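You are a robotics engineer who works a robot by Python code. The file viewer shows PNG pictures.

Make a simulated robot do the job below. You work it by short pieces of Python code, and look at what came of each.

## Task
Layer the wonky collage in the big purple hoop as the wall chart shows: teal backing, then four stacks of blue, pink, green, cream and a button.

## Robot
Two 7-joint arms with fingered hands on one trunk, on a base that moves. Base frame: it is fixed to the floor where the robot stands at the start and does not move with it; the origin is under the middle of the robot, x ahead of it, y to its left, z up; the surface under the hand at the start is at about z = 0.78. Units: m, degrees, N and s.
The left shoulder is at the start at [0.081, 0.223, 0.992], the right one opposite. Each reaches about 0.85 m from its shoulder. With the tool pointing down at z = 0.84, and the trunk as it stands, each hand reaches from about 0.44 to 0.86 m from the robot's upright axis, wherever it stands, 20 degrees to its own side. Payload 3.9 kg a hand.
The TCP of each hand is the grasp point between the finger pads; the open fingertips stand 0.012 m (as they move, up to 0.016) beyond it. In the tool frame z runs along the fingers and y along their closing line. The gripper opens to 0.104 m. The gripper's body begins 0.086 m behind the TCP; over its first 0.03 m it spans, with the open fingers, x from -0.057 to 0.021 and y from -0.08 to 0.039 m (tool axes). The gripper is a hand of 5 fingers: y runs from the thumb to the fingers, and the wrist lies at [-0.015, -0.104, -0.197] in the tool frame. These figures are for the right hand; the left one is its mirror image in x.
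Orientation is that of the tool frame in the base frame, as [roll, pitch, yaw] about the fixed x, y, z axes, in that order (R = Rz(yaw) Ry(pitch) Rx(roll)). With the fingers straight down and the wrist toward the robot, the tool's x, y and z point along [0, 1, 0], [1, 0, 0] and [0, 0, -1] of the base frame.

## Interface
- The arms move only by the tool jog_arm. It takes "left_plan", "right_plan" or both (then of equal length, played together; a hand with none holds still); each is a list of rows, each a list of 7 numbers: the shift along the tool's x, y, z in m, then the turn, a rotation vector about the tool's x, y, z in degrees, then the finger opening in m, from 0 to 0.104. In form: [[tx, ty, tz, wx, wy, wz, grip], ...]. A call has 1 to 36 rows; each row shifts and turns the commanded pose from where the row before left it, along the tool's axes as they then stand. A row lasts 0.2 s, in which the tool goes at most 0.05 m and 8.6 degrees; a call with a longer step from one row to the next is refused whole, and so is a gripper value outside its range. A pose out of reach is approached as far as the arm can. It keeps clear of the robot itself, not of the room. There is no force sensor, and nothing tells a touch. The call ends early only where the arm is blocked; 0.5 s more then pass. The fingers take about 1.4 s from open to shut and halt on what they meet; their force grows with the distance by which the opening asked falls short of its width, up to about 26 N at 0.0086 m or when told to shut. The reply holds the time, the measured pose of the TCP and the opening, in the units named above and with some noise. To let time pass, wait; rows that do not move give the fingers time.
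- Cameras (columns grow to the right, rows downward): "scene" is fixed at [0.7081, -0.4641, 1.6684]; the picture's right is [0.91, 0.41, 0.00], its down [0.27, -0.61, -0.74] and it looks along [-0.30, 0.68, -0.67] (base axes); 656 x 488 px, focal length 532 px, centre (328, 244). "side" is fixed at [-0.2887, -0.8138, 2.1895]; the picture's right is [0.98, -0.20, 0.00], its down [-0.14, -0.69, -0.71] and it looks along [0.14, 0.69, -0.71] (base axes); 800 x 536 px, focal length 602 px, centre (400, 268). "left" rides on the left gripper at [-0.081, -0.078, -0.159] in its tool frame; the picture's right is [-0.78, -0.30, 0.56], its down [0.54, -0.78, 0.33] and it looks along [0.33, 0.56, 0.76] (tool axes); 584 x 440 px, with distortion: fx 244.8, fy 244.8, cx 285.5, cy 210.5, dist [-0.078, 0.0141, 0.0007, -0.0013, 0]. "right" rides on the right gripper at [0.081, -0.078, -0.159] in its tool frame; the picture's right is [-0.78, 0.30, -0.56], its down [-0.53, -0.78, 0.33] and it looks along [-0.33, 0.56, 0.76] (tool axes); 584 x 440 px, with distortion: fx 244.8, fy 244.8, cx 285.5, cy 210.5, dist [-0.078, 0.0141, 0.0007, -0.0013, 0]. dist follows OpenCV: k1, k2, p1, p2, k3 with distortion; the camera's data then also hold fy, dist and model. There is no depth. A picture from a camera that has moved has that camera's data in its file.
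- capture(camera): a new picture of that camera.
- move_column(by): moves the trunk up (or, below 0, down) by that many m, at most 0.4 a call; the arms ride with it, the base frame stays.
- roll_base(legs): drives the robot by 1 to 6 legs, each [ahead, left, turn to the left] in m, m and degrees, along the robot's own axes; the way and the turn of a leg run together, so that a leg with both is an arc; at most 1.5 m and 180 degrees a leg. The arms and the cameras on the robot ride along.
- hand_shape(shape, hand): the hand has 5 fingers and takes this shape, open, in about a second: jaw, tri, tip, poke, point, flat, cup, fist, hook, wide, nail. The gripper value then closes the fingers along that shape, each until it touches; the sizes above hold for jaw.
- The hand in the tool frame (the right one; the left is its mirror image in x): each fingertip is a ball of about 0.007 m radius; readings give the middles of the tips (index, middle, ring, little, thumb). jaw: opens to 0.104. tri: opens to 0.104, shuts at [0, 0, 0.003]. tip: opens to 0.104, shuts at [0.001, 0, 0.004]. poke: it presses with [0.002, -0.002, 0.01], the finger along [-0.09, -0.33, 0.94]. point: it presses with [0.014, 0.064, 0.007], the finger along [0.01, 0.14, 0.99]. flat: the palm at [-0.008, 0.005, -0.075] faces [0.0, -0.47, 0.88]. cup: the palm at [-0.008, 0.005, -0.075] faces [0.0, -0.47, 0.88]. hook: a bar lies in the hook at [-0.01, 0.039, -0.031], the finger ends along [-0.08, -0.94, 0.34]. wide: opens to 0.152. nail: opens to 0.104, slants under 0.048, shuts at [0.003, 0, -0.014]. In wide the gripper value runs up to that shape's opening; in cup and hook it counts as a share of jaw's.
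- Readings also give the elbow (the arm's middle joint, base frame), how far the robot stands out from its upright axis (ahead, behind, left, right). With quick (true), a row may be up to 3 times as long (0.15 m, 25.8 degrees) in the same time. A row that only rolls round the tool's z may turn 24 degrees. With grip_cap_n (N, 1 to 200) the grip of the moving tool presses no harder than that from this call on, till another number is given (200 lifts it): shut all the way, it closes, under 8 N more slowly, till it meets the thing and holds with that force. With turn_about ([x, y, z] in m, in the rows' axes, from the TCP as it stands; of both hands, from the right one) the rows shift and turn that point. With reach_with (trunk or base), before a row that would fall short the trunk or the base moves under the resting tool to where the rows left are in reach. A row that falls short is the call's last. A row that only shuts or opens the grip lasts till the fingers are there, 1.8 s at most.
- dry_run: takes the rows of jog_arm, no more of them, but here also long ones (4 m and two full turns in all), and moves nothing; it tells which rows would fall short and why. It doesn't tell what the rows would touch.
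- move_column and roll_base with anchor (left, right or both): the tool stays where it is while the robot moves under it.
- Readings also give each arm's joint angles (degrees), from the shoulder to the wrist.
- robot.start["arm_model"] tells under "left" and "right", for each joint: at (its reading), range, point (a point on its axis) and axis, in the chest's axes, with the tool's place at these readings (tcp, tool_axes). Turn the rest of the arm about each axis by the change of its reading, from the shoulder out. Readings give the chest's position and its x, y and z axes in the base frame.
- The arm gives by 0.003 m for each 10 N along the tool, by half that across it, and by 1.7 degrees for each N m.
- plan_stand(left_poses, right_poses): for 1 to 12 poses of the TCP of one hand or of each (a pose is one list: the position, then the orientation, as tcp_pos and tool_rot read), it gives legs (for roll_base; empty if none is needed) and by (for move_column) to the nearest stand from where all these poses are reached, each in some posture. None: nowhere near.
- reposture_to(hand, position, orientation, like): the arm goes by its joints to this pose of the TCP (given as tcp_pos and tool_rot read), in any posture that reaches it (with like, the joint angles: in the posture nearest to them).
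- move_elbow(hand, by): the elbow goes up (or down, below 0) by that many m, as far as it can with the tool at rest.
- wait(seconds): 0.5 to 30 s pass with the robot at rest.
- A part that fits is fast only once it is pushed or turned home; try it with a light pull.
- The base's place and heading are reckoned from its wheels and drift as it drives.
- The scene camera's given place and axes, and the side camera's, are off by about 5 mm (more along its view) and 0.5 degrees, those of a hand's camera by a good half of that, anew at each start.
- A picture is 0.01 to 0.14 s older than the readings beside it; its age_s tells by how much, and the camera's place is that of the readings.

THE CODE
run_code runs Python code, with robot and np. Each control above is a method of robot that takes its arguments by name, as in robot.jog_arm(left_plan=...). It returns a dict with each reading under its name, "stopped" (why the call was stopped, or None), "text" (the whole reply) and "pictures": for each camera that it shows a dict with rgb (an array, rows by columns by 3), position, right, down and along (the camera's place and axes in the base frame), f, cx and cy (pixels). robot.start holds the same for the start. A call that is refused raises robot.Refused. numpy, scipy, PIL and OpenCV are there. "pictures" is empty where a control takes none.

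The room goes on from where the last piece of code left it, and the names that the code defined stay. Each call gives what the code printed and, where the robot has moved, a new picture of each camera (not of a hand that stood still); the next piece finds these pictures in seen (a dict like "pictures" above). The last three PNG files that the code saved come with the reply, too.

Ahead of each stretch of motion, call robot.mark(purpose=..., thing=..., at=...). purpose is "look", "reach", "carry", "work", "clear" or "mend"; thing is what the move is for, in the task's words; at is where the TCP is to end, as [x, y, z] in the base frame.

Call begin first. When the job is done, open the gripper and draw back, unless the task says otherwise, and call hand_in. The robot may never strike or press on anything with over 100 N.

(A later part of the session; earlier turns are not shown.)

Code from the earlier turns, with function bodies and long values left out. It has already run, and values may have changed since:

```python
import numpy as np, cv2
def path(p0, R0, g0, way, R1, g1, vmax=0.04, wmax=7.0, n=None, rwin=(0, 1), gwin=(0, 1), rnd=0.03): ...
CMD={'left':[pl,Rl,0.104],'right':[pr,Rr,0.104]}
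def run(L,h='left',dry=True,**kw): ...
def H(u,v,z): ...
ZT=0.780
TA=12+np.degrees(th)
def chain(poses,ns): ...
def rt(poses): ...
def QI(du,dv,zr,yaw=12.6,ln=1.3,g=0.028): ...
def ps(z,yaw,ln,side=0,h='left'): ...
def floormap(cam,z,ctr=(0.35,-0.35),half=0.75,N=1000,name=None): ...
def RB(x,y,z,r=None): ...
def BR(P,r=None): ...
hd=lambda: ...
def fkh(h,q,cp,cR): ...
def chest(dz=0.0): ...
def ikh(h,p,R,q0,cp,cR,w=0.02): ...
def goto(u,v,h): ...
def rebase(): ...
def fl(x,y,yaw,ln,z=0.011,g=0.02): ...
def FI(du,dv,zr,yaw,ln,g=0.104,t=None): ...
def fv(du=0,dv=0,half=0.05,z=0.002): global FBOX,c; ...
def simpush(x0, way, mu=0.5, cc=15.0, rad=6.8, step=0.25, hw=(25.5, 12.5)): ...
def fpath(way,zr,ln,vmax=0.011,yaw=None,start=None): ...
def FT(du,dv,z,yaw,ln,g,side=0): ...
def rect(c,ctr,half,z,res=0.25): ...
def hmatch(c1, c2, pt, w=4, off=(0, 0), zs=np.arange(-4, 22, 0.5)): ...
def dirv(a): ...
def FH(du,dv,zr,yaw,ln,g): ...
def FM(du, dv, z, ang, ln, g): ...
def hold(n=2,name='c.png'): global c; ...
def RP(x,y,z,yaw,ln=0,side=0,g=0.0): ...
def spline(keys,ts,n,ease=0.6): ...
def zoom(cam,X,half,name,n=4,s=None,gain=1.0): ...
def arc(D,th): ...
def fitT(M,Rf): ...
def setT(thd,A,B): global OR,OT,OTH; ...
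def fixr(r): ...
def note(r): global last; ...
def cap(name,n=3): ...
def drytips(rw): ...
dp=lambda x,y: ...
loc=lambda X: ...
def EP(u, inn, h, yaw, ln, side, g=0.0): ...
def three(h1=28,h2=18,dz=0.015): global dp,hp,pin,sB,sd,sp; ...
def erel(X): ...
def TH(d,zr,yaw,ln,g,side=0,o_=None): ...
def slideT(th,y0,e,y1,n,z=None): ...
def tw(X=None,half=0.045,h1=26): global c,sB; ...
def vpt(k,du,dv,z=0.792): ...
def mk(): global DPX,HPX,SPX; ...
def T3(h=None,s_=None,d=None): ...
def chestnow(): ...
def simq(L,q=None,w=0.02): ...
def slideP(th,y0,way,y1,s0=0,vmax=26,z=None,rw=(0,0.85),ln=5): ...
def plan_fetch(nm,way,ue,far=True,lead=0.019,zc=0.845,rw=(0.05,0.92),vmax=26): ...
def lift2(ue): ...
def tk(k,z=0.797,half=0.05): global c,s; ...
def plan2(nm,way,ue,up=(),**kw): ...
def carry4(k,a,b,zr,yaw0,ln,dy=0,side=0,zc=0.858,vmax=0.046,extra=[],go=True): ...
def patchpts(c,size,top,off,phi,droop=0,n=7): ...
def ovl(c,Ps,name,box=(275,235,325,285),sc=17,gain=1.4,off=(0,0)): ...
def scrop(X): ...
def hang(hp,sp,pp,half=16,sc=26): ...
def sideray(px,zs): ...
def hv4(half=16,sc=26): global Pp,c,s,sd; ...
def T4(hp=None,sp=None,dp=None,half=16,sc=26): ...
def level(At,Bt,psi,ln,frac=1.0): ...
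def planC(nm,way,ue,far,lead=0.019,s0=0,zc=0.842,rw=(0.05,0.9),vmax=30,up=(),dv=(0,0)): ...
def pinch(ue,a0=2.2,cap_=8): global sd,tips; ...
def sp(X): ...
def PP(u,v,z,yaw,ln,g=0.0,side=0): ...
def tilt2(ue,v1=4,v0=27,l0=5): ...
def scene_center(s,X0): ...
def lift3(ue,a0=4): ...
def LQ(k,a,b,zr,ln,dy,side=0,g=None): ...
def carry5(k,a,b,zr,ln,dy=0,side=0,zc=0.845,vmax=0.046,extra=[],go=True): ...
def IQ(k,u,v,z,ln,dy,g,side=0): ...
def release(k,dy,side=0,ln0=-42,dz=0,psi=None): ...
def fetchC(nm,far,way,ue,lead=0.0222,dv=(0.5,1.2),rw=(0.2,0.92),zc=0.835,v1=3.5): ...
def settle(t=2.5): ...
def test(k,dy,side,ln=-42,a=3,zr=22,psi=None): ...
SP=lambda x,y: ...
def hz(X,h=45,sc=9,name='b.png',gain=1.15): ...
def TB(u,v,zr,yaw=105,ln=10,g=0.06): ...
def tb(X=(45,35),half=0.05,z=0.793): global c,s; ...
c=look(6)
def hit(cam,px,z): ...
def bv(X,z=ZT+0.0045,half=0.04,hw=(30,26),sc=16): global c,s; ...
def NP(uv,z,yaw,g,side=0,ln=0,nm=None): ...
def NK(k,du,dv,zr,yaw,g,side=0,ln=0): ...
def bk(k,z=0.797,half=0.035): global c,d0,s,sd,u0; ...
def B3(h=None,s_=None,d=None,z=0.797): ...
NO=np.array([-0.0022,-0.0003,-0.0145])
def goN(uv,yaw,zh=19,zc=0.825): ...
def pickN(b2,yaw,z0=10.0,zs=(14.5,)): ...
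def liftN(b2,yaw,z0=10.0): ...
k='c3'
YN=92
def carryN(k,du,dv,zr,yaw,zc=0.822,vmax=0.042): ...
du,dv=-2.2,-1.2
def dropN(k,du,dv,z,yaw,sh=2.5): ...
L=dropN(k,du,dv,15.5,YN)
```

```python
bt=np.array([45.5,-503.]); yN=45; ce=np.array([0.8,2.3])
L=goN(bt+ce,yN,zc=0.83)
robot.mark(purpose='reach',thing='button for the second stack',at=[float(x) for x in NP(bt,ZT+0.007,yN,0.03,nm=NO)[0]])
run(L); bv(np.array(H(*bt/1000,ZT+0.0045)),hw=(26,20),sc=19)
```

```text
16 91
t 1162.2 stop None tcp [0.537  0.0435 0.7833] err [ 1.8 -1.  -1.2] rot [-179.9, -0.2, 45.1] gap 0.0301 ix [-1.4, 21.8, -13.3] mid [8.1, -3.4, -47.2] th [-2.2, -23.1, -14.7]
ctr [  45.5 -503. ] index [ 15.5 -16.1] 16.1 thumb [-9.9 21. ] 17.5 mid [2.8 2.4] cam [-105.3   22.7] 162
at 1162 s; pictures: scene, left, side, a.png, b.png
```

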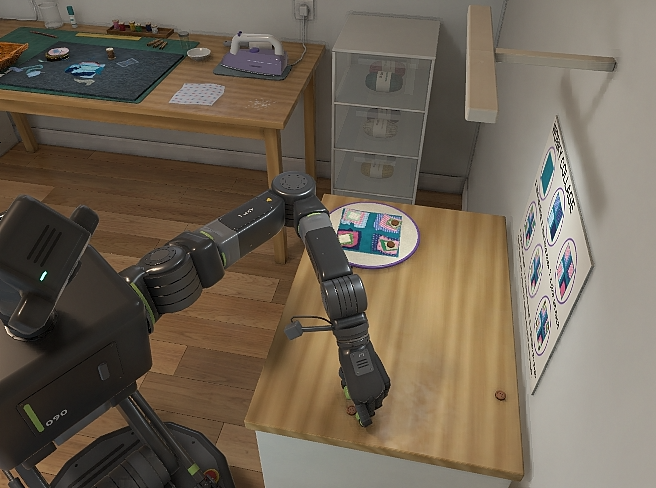

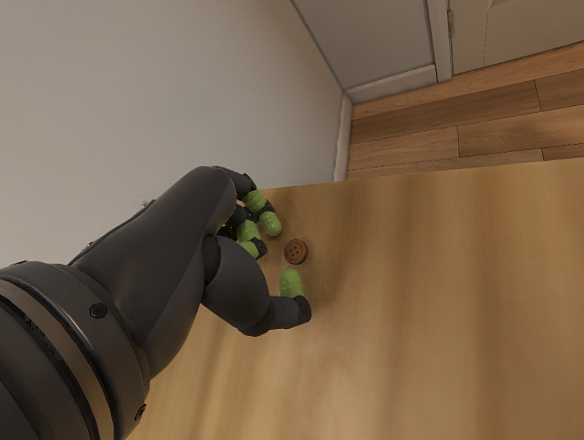

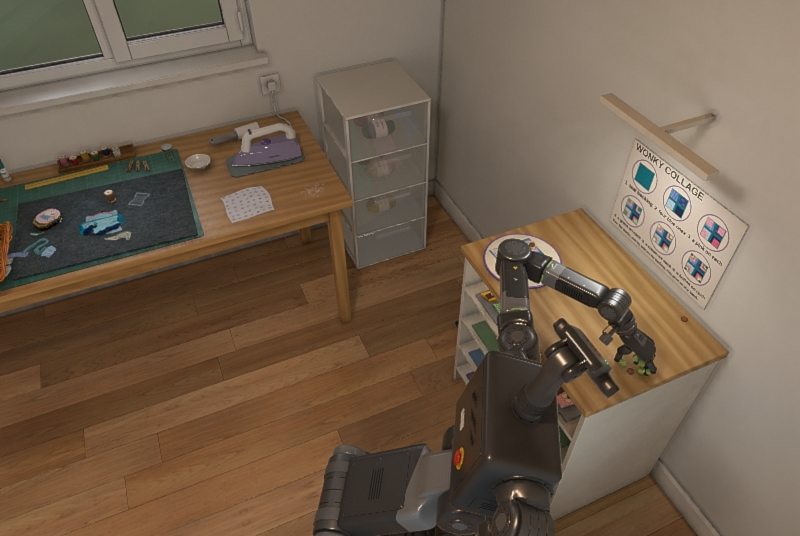

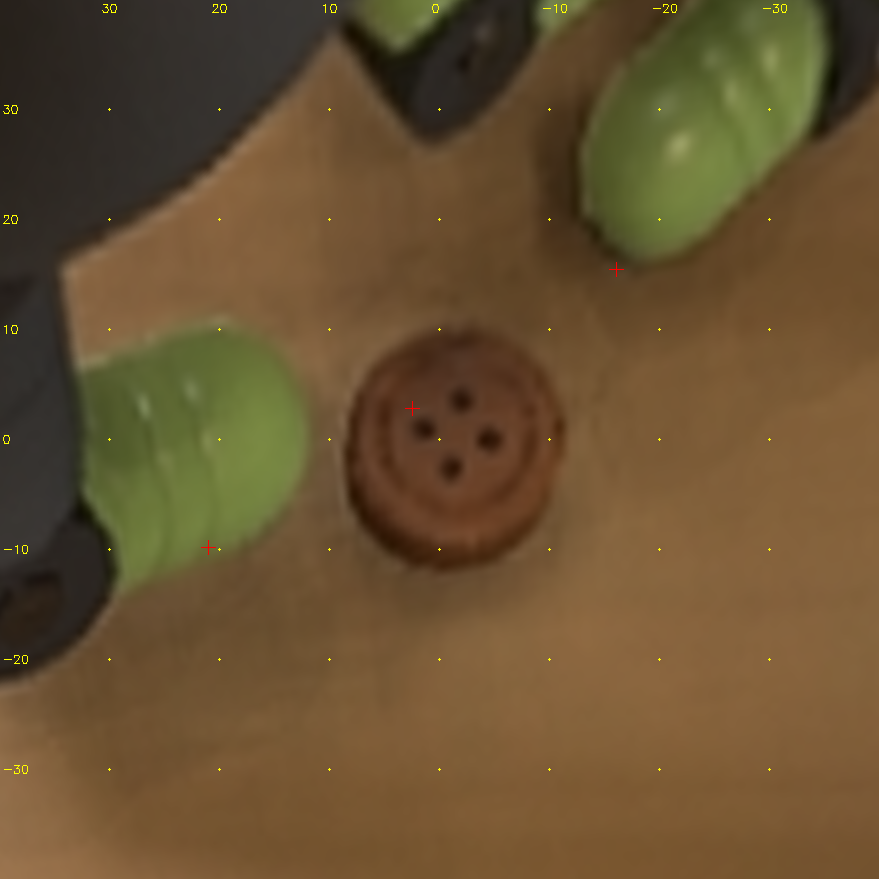

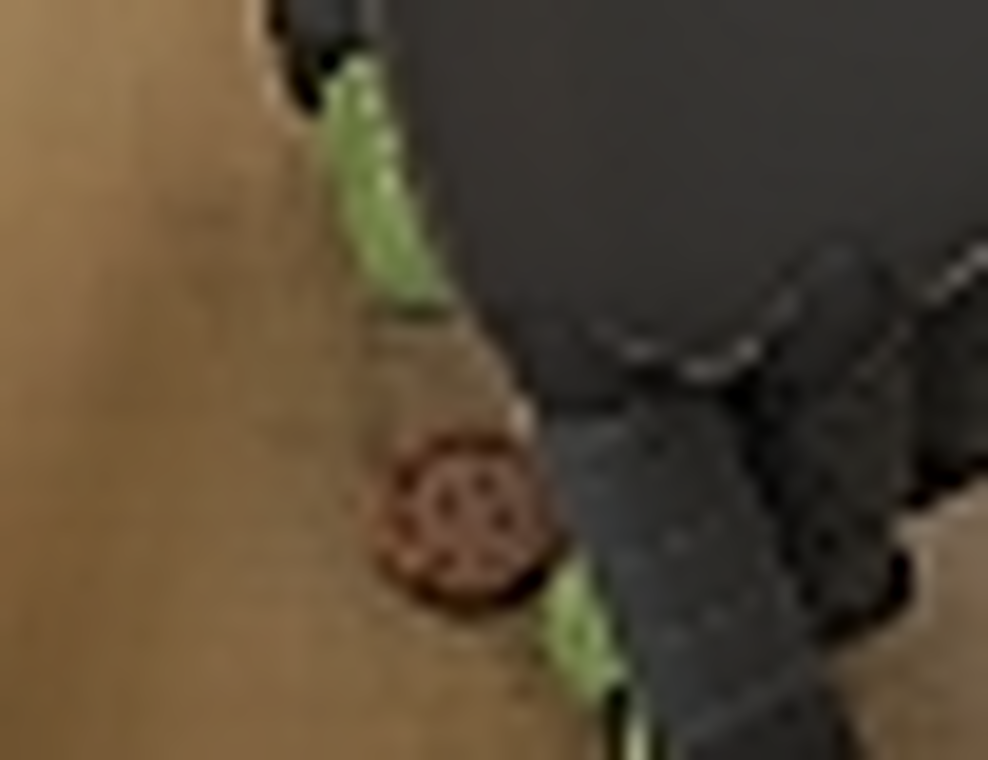

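```python
b2=bt+ce+[-3.4,-4.0]; d=pickN(b2,yN,9.0,zs=(15,)); print(d)
if 27<d<35:
    robot.mark(purpose='carry',thing='button for the second stack',at=[float(x) for x in NK('c2',3,0,15,100,0)[0]])
    liftN(b2,yN,9.0)
else: bv(np.array(H(*bt/1000,ZT+0.0045)),hw=(26,20),sc=19)
```

```text
t 1164.4 stop None tcp [0.5344 0.0385 0.7746] err [ 1.7 -1.4  0.1] rot [-179.9, -0.2, 45.1] gap 0.0141 ix [-3.3, 14.3, -12.2] mid [8.0, -3.3, -52.0] th [-2.5, -15.2, -14.0]
[[ -3.3  14.3 -12.2]
 [ -2.5 -15.2 -14. ]]
29.56568957423452
t 1166.3 stop None tcp [0.5337 0.0376 0.8017] err [ 1.  -2.3 -2.8] rot [-179.9, -0.1, 45.1] gap 0.0137 ix [-3.3, 14.3, -12.2] mid [8.1, -2.4, -57.2] th [-2.5, -15.2, -14.0]
ctr [  42.8 -507.5] index [  7.8 -12.2] 34.0 thumb [-7.8 12.8] 35.9 mid [0.  0.3] cam [-107.1   21.3] 181
at 1166 s; pictures: scene, left, side, a.png, b.png
```

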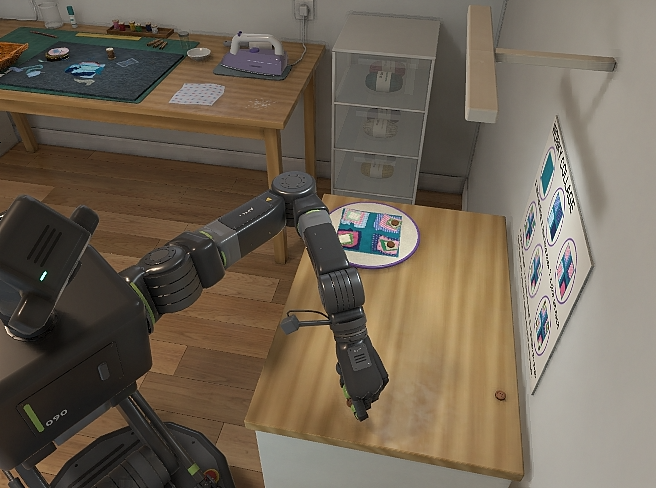

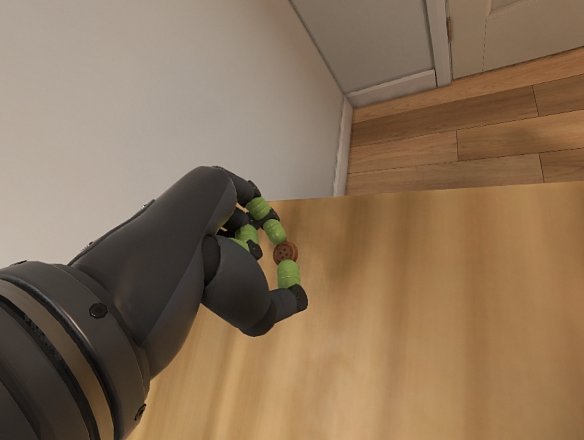

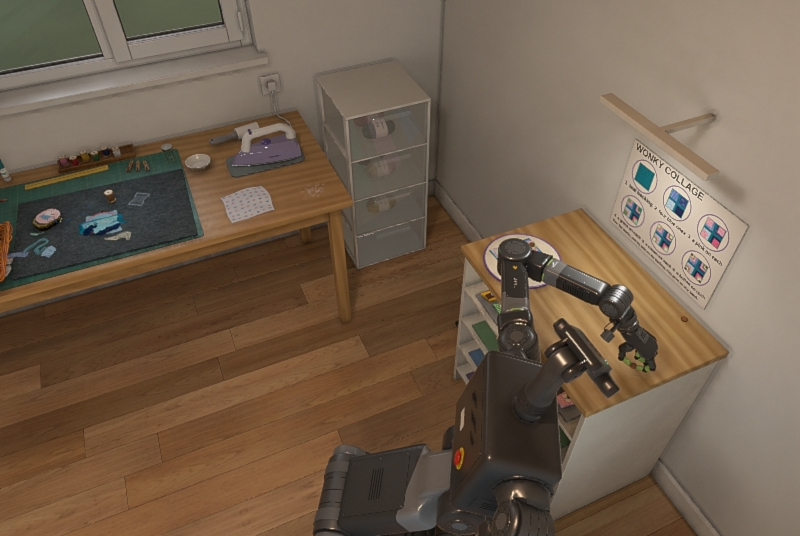

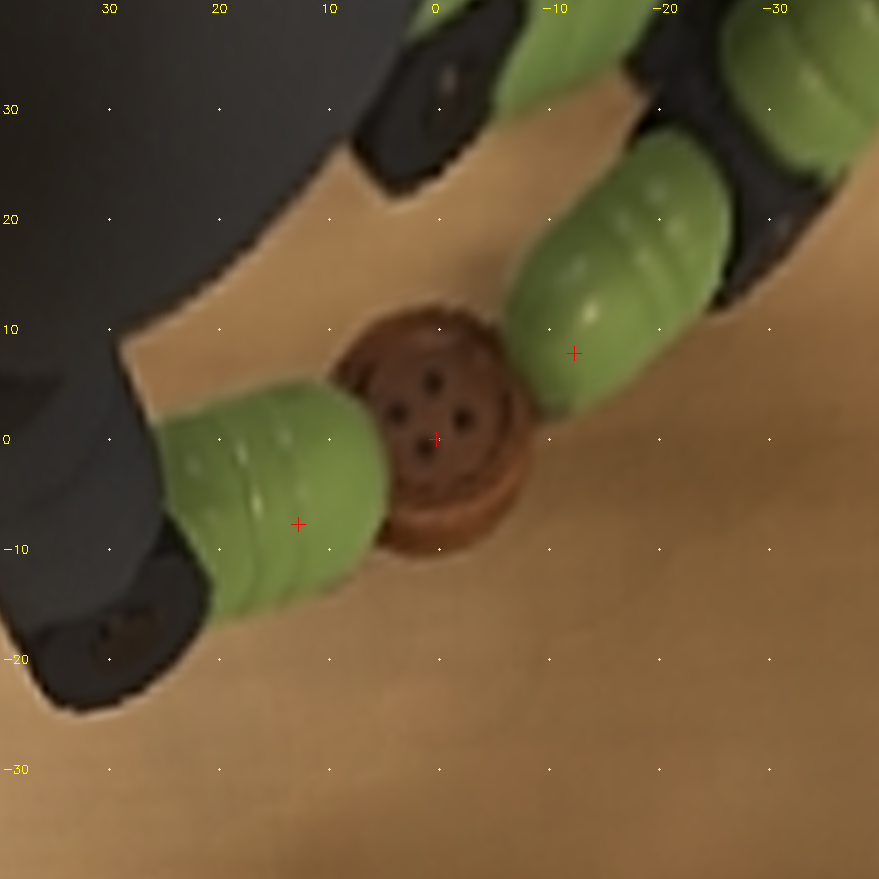

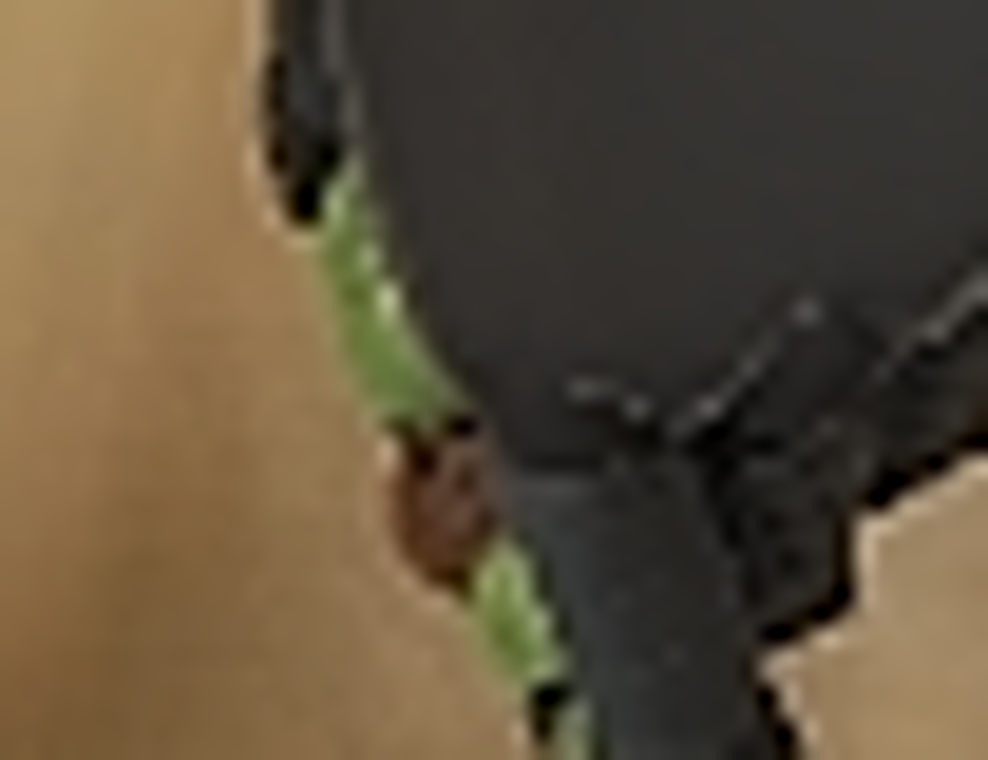

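```python
NM=np.array([-0.0015,-0.0005,-0.0135]); k='c2'; YN=98
L=carryN(k,3.5,1.5,36,YN); run(L); bk(k)
```

```text
19 OK 92
t 1171.3 stop None tcp [0.3269 0.5694 0.811 ] err [-1.6  0.9 -2.5] rot [-179.8, 0.1, 98.1] gap 0.0137 ix [-3.3, 14.3, -12.2] mid [8.1, -2.4, -57.2] th [-1.0, -15.4, -15.0]
mid [ 3.   1.6 34.2] index [17.7 -0.5 32.8] thumb [-11.8   3.7  35.6] cam [-78.1 -71.5 179.9] gap
at 1171 s; pictures: scene, left, side, a.png, b.png
```

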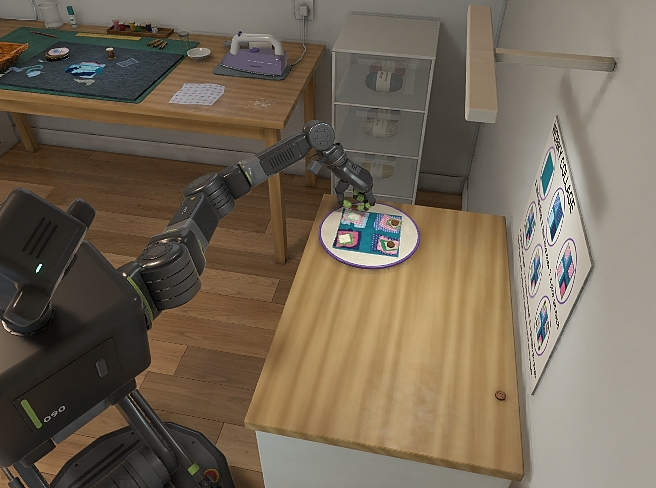

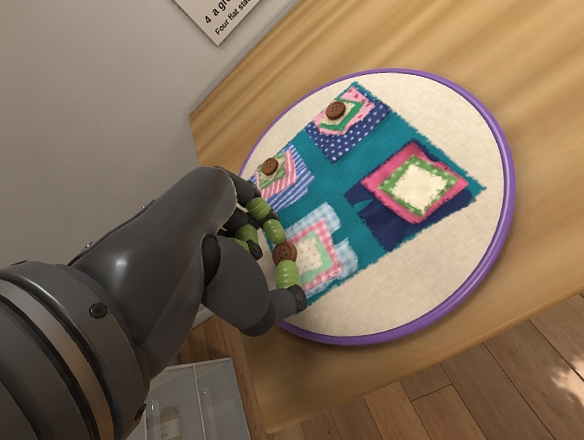

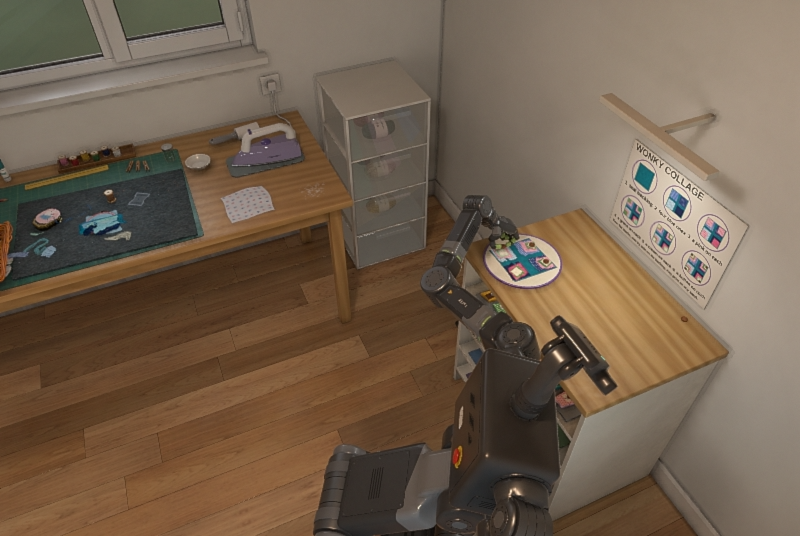

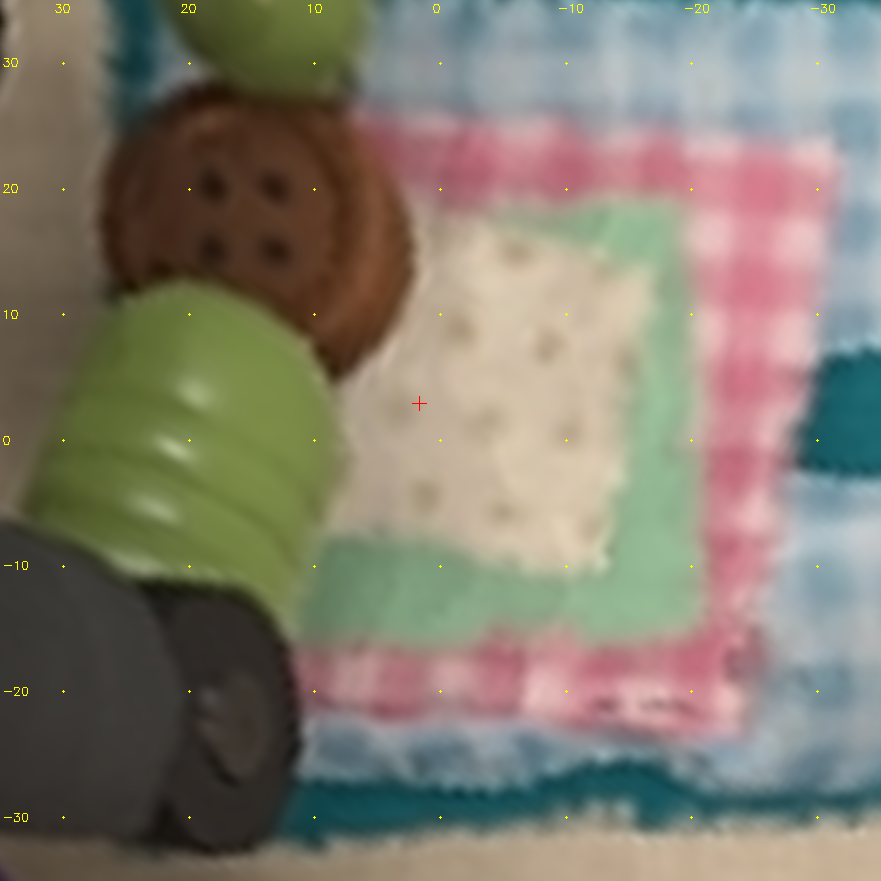

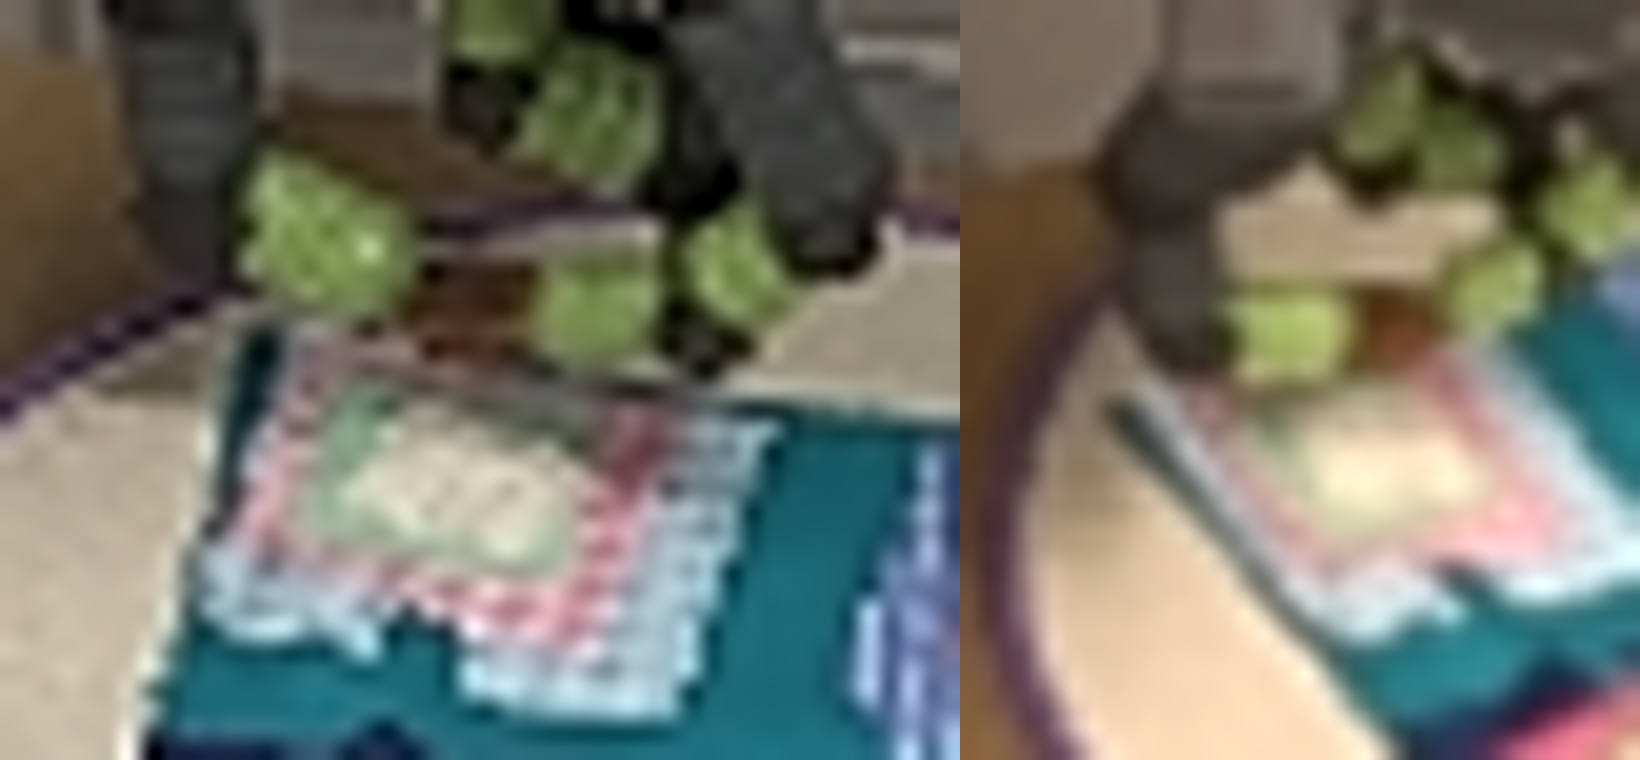

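```python
du,dv=3.3,-2.2
run([NK(k,du,dv,z,YN,0.0) for z in (28,20,16)]); bk(k)
```

```text
t 1172.3 stop None tcp [0.3293 0.5635 0.7909] err [ 0.2 -1.4 -2.6] rot [-179.8, 0.0, 98.1] gap 0.0137 ix [-3.3, 14.3, -12.2] mid [8.1, -2.4, -57.2] th [-1.0, -15.4, -15.0]
mid [ 2.9 -4.6 13.1] index [17.7 -6.6 11.6] thumb [-11.8  -2.5  14.5] cam [-78.2 -78.  158.6] gap
at 1172 s; pictures: scene, left, side, a.png, b.png
```

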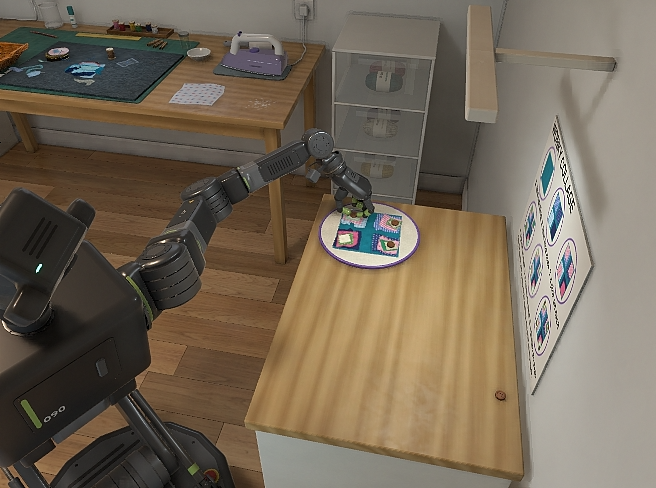

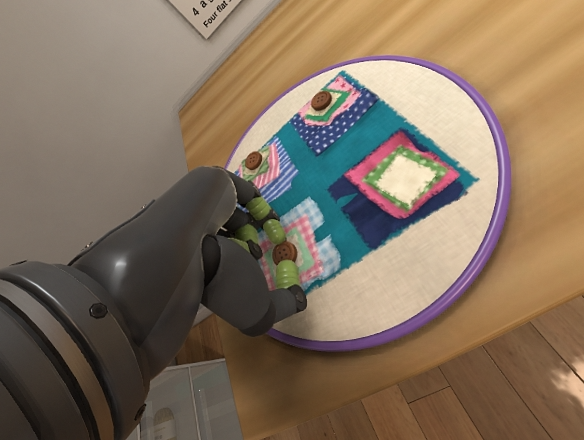

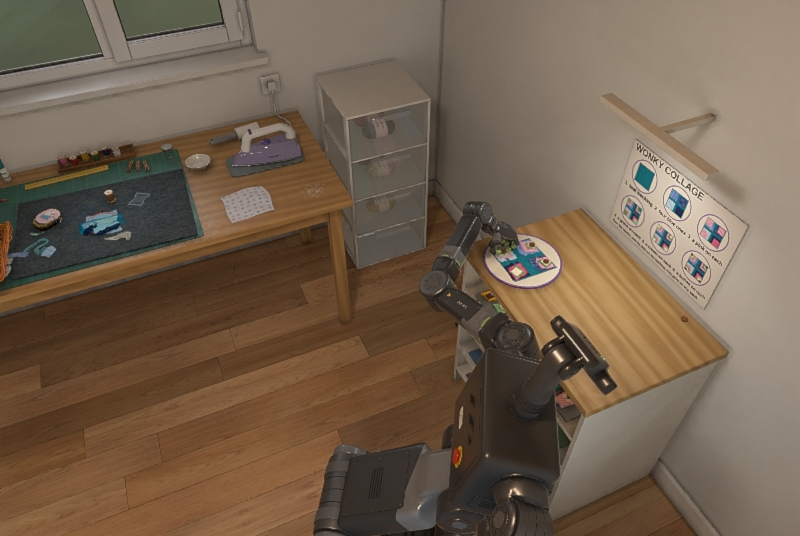

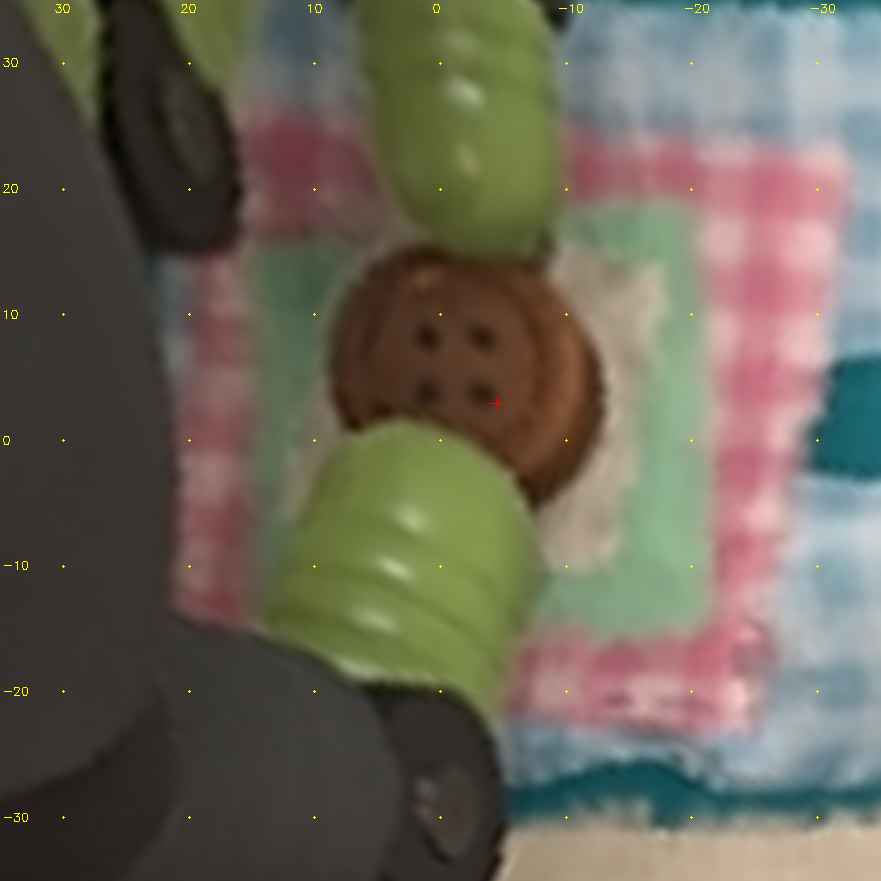

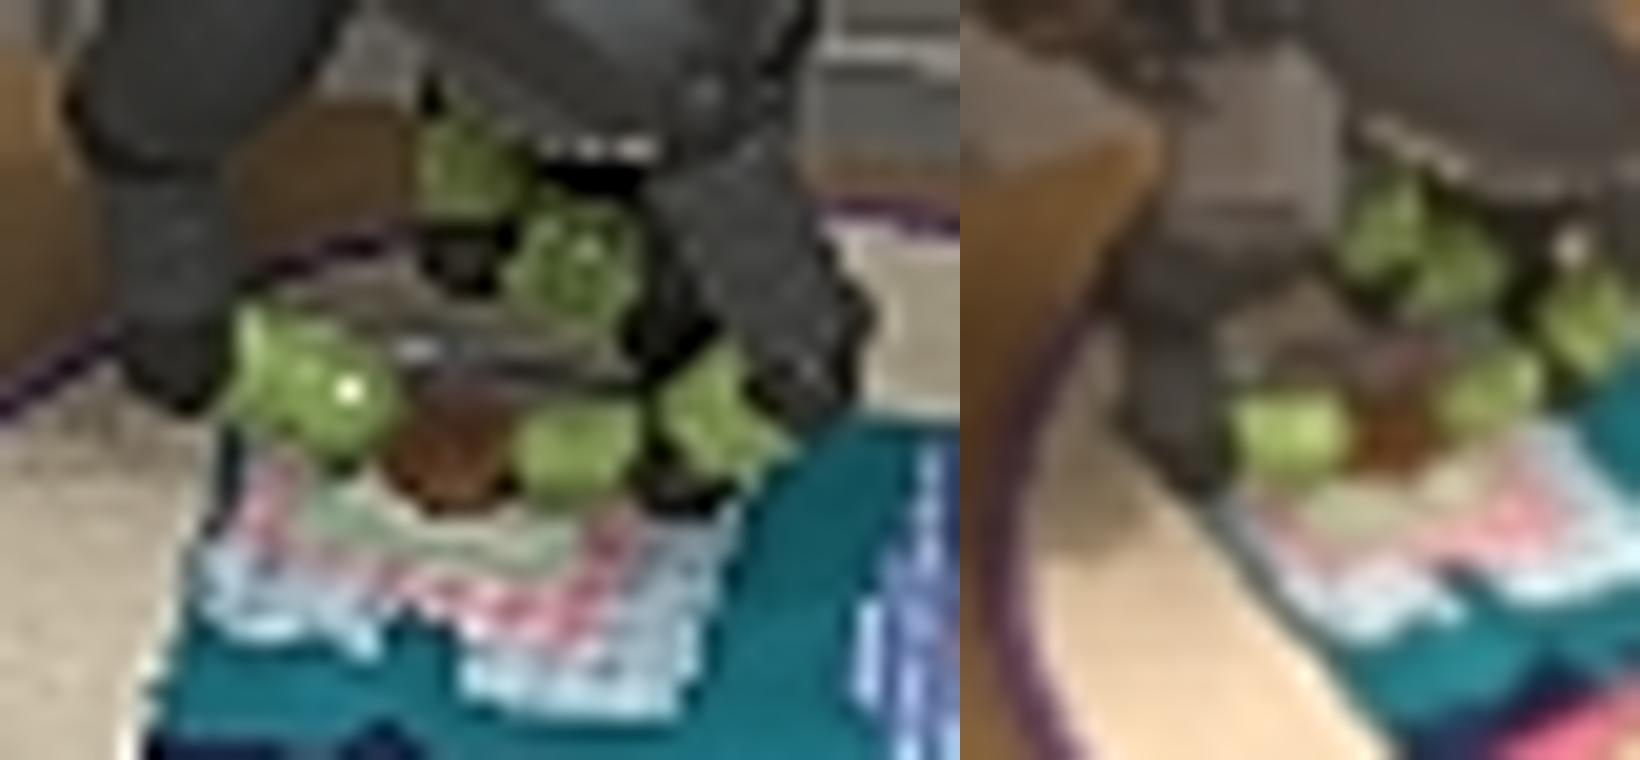

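```python
L=[NK(k,du,dv,18.3,YN,0.0),NK(k,du,dv,18.6,YN,0.021),NK(k,du,dv,21,YN,0.0215),NK(k,du,dv,28,YN,0.026),NK(k,du,dv-1,37,YN,0.029),NK(k,du+3,dv-6,48,YN,0.030)]
robot.mark(purpose='clear',thing='button on the second stack',at=[float(x) for x in L[-1][0]])
run(L); bk(k)
```

```text
t 1174.5 stop None tcp [0.3339 0.5585 0.8228] err [ 0.7 -1.1 -2.7] rot [-179.8, 0.0, 98.1] gap 0.0284 ix [-1.7, 22.0, -13.3] mid [8.0, -3.4, -46.9] th [-2.4, -23.4, -15.1]
mid [  6. -10.  46.] index [ 28.7 -11.1  45.1] thumb [-16.7  -9.   47. ] cam [-74.8 -83.7 191. ] gap
at 1175 s; pictures: scene, left, side, a.png, b.png
```

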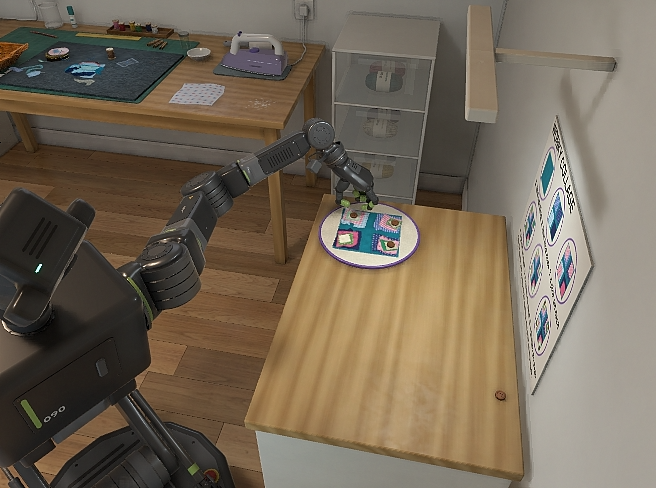

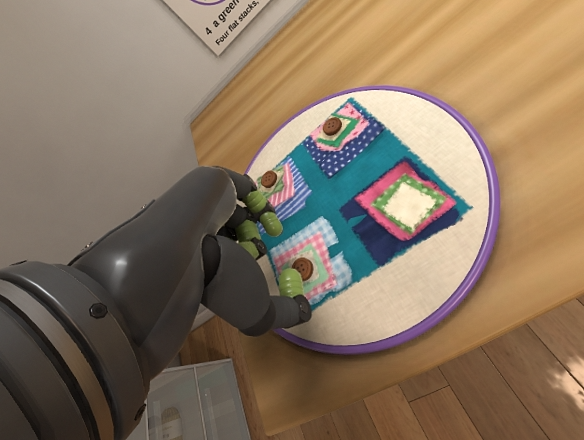

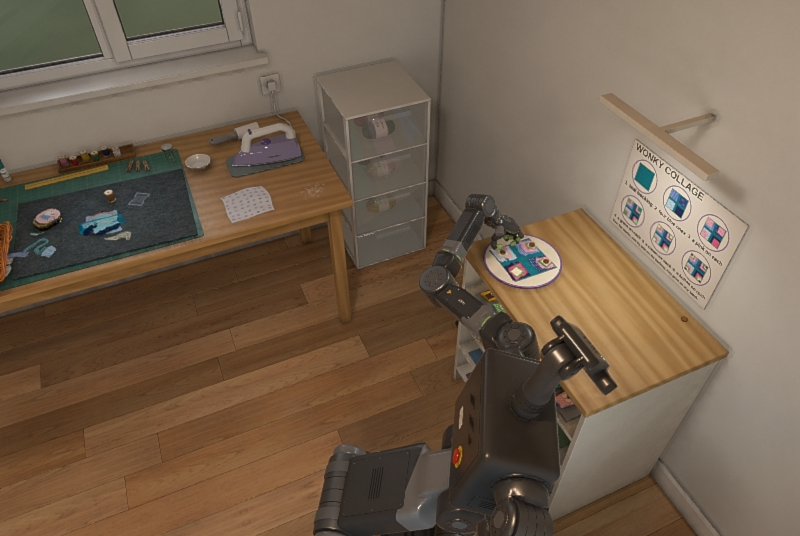

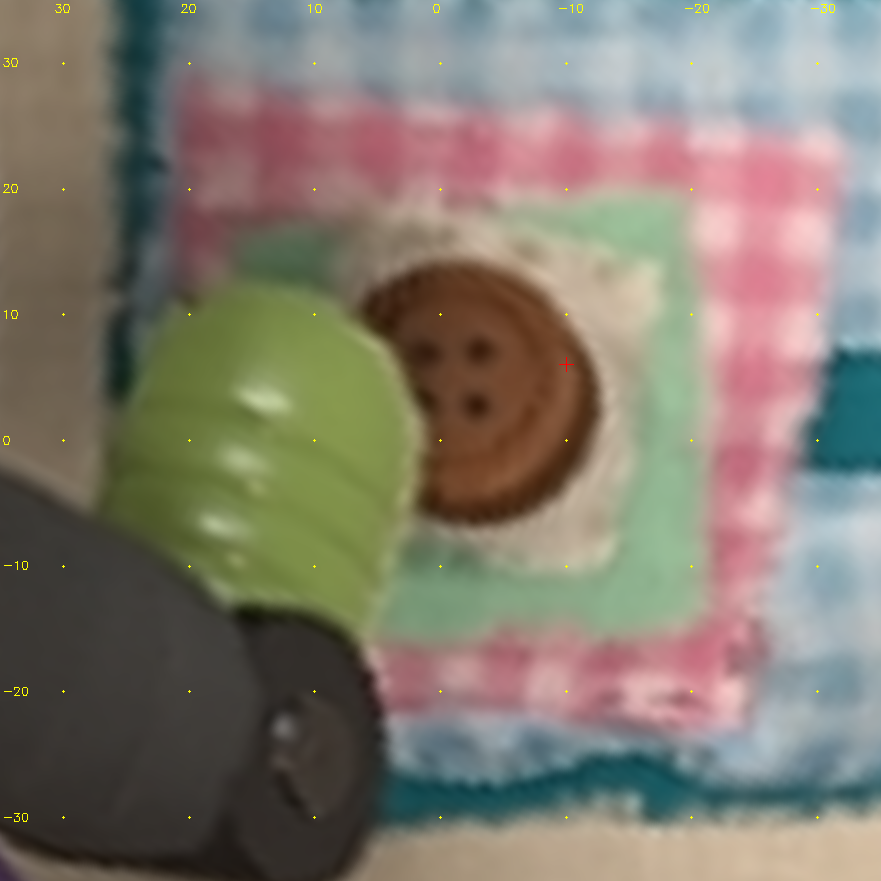

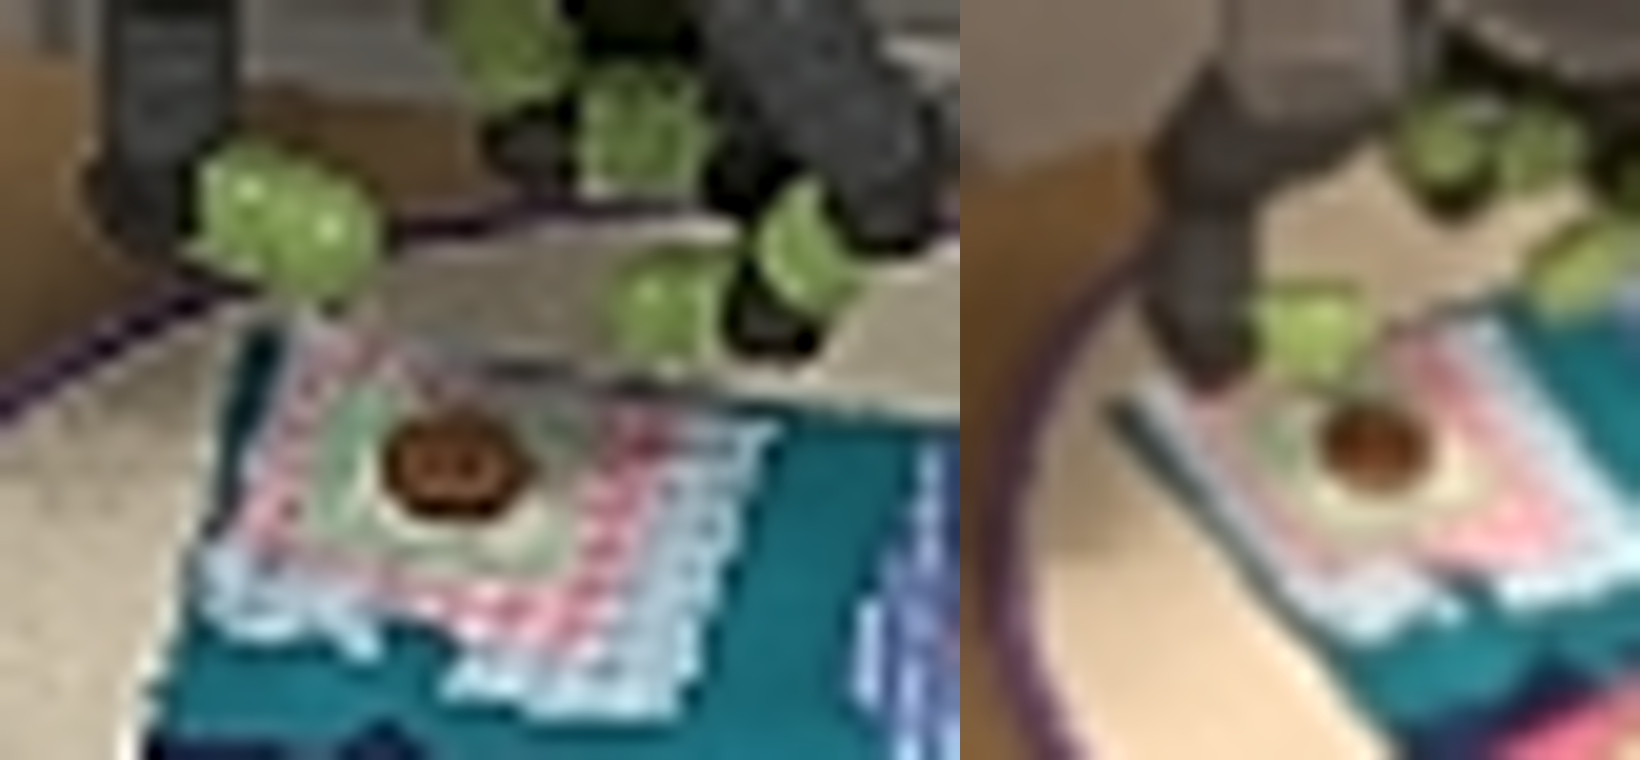

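```python
IX=np.array([-0.001,0.033,0.0035]); yN=92; bt=np.array([319.,-414.])
def NI(uv,z,g=0.054,ln=-2): return NP(uv,ZT+0.007+z/1000,yN,g,ln=ln,nm=IX)
p0,R0,g0=CMD['left']; e=NI(bt+[-3,1.5],20); d=e[0][:2]-p0[:2]; d/=np.linalg.norm(d)
L=path(p0,R0,g0,[np.r_[p0[:2]+0.06*d,0.845],np.r_[e[0][:2]-0.06*d,0.835],e[0]],e[1],0.054,vmax=0.047,gwin=(0.2,0.7))
print(len(L),rt(L+[NI(bt,3),NI(bt+[-40,0],3)]),min(x[2][0] for x in simq(L)))
robot.mark(purpose='reach',thing='button for the first stack',at=[float(x) for x in NI(bt,4)[0]])
run(L); bv(np.array(H(*bt/1000,ZT+0.0045)),hw=(36,30),sc=14); print(c['tips']*1000)
```

```text
17 OK 86
t 1179.0 stop None tcp [0.745  0.1804 0.8084] err [-1.7 -3.8 -3.2] rot [-177.8, -0.1, 92.0] gap 0.0537 ix [0.1, 33.3, -10.2] mid [8.0, -3.4, -46.9] th [0.0, -34.9, -11.1]
ctr [ 319. -414.] index [-4.4 -1.1] 37.5 thumb [-71.6  10.3] 41.0 mid [-38.    4.6] cam [-121.2  -63.1] 190
[[  0.1  33.3 -10.2]
 [  8.   -3.4 -46.9]
 [ 25.2  -6.7 -56. ]
 [ 36.6  -8.2 -62. ]
 [  0.  -34.9 -11.1]]
at 1179 s; pictures: scene, left, side, a.png, b.png
```

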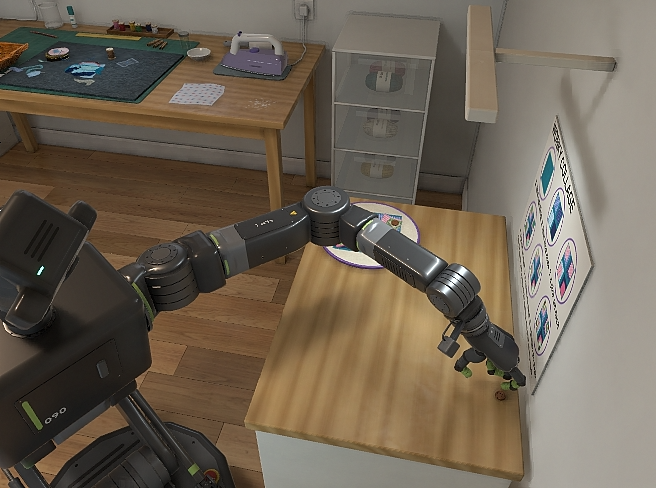

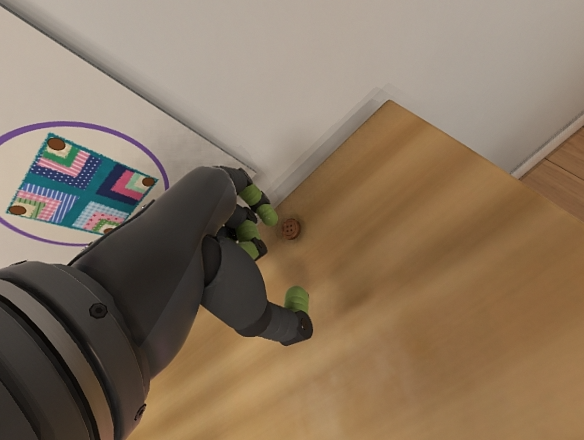

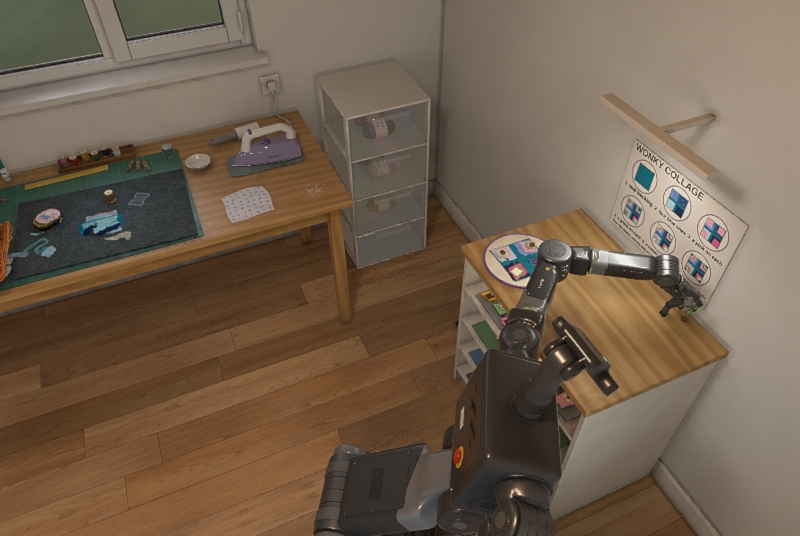

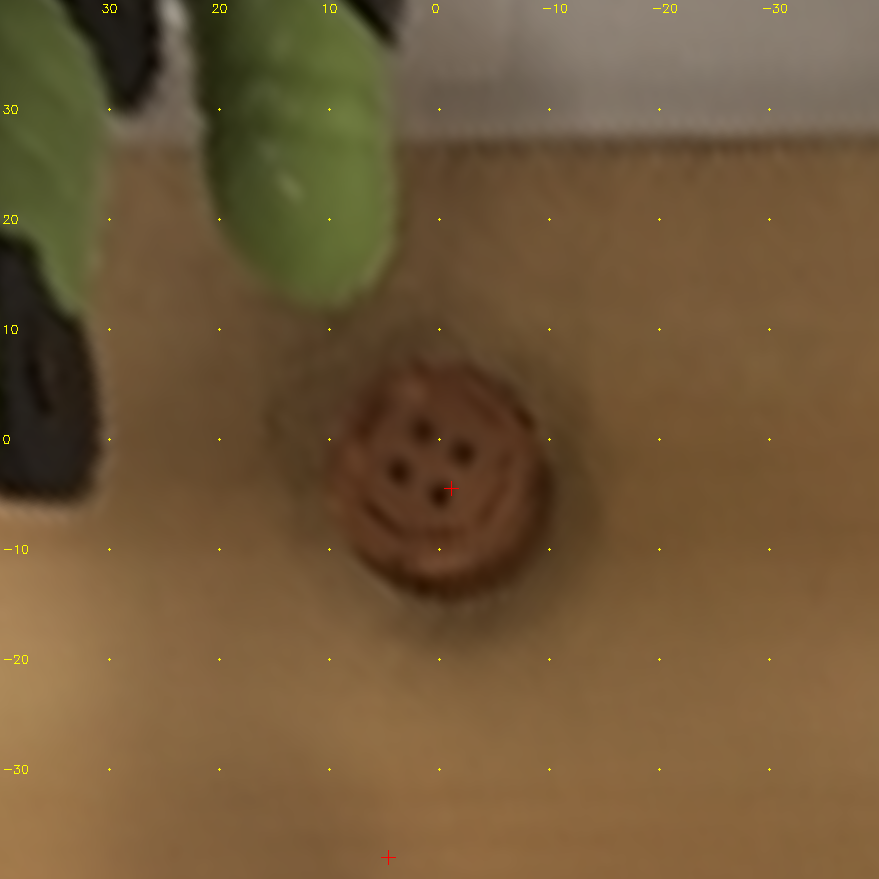

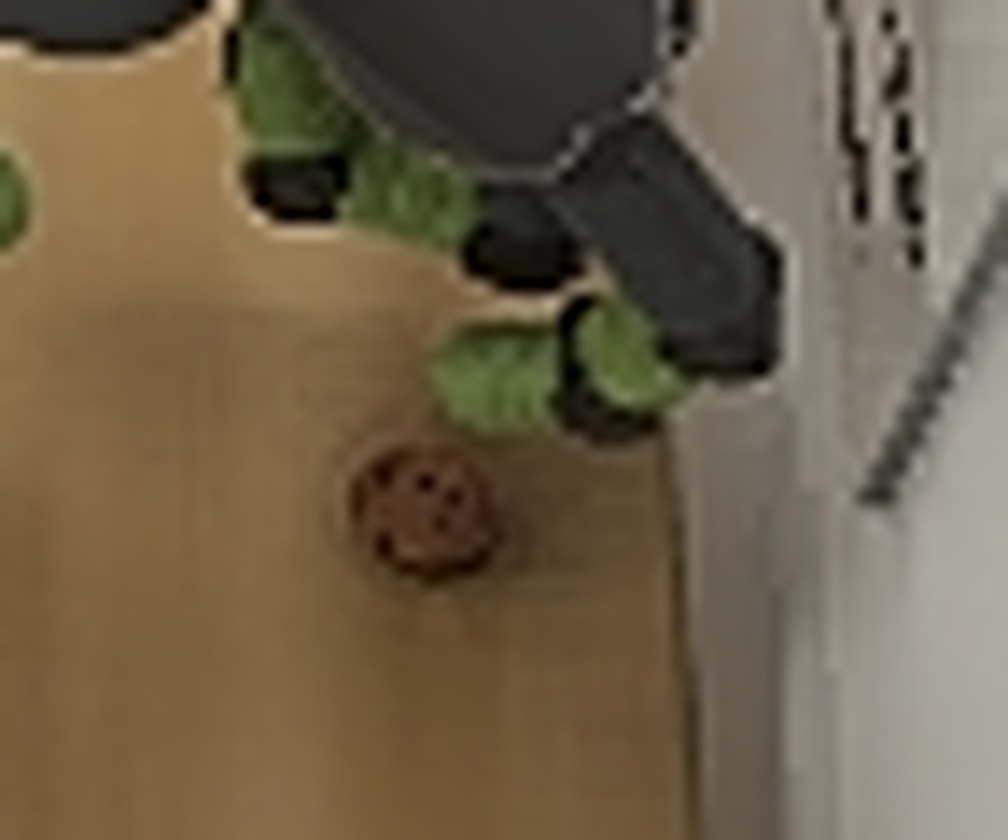

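```python
bt=np.array([317.,-413.2]); IX=np.array([0,0.0495,0.0035])
L=chain([NI(bt+[0.5,2.5],17,0.085)],[3]); run(L+[L[-1]]); bv(np.array(H(*bt/1000,ZT+0.0045)),hw=(36,30),sc=14); print(c['tips']*1000)
```

```text
t 1180.1 stop None tcp [0.7314 0.1811 0.8059] err [ 0.1 -3.6 -3.3] rot [-177.8, -0.1, 92.0] gap 0.0854 ix [-0.2, 49.6, 4.4] mid [8.0, -3.4, -46.9] th [-2.2, -50.1, 3.4]
ctr [ 317.  -413.2] index [-0.6 -1.4] 19.6 thumb [-99.1  13.5] 24.4 mid [-49.8   6. ] cam [-132.9  -60.3] 188
[[ -0.2  49.6   4.4]
 [  8.   -3.4 -46.9]
 [ 25.2  -6.7 -56. ]
 [ 36.6  -8.2 -62. ]
 [ -2.2 -50.1   3.4]]
at 1180 s; pictures: scene, left, side, a.png, b.png
```

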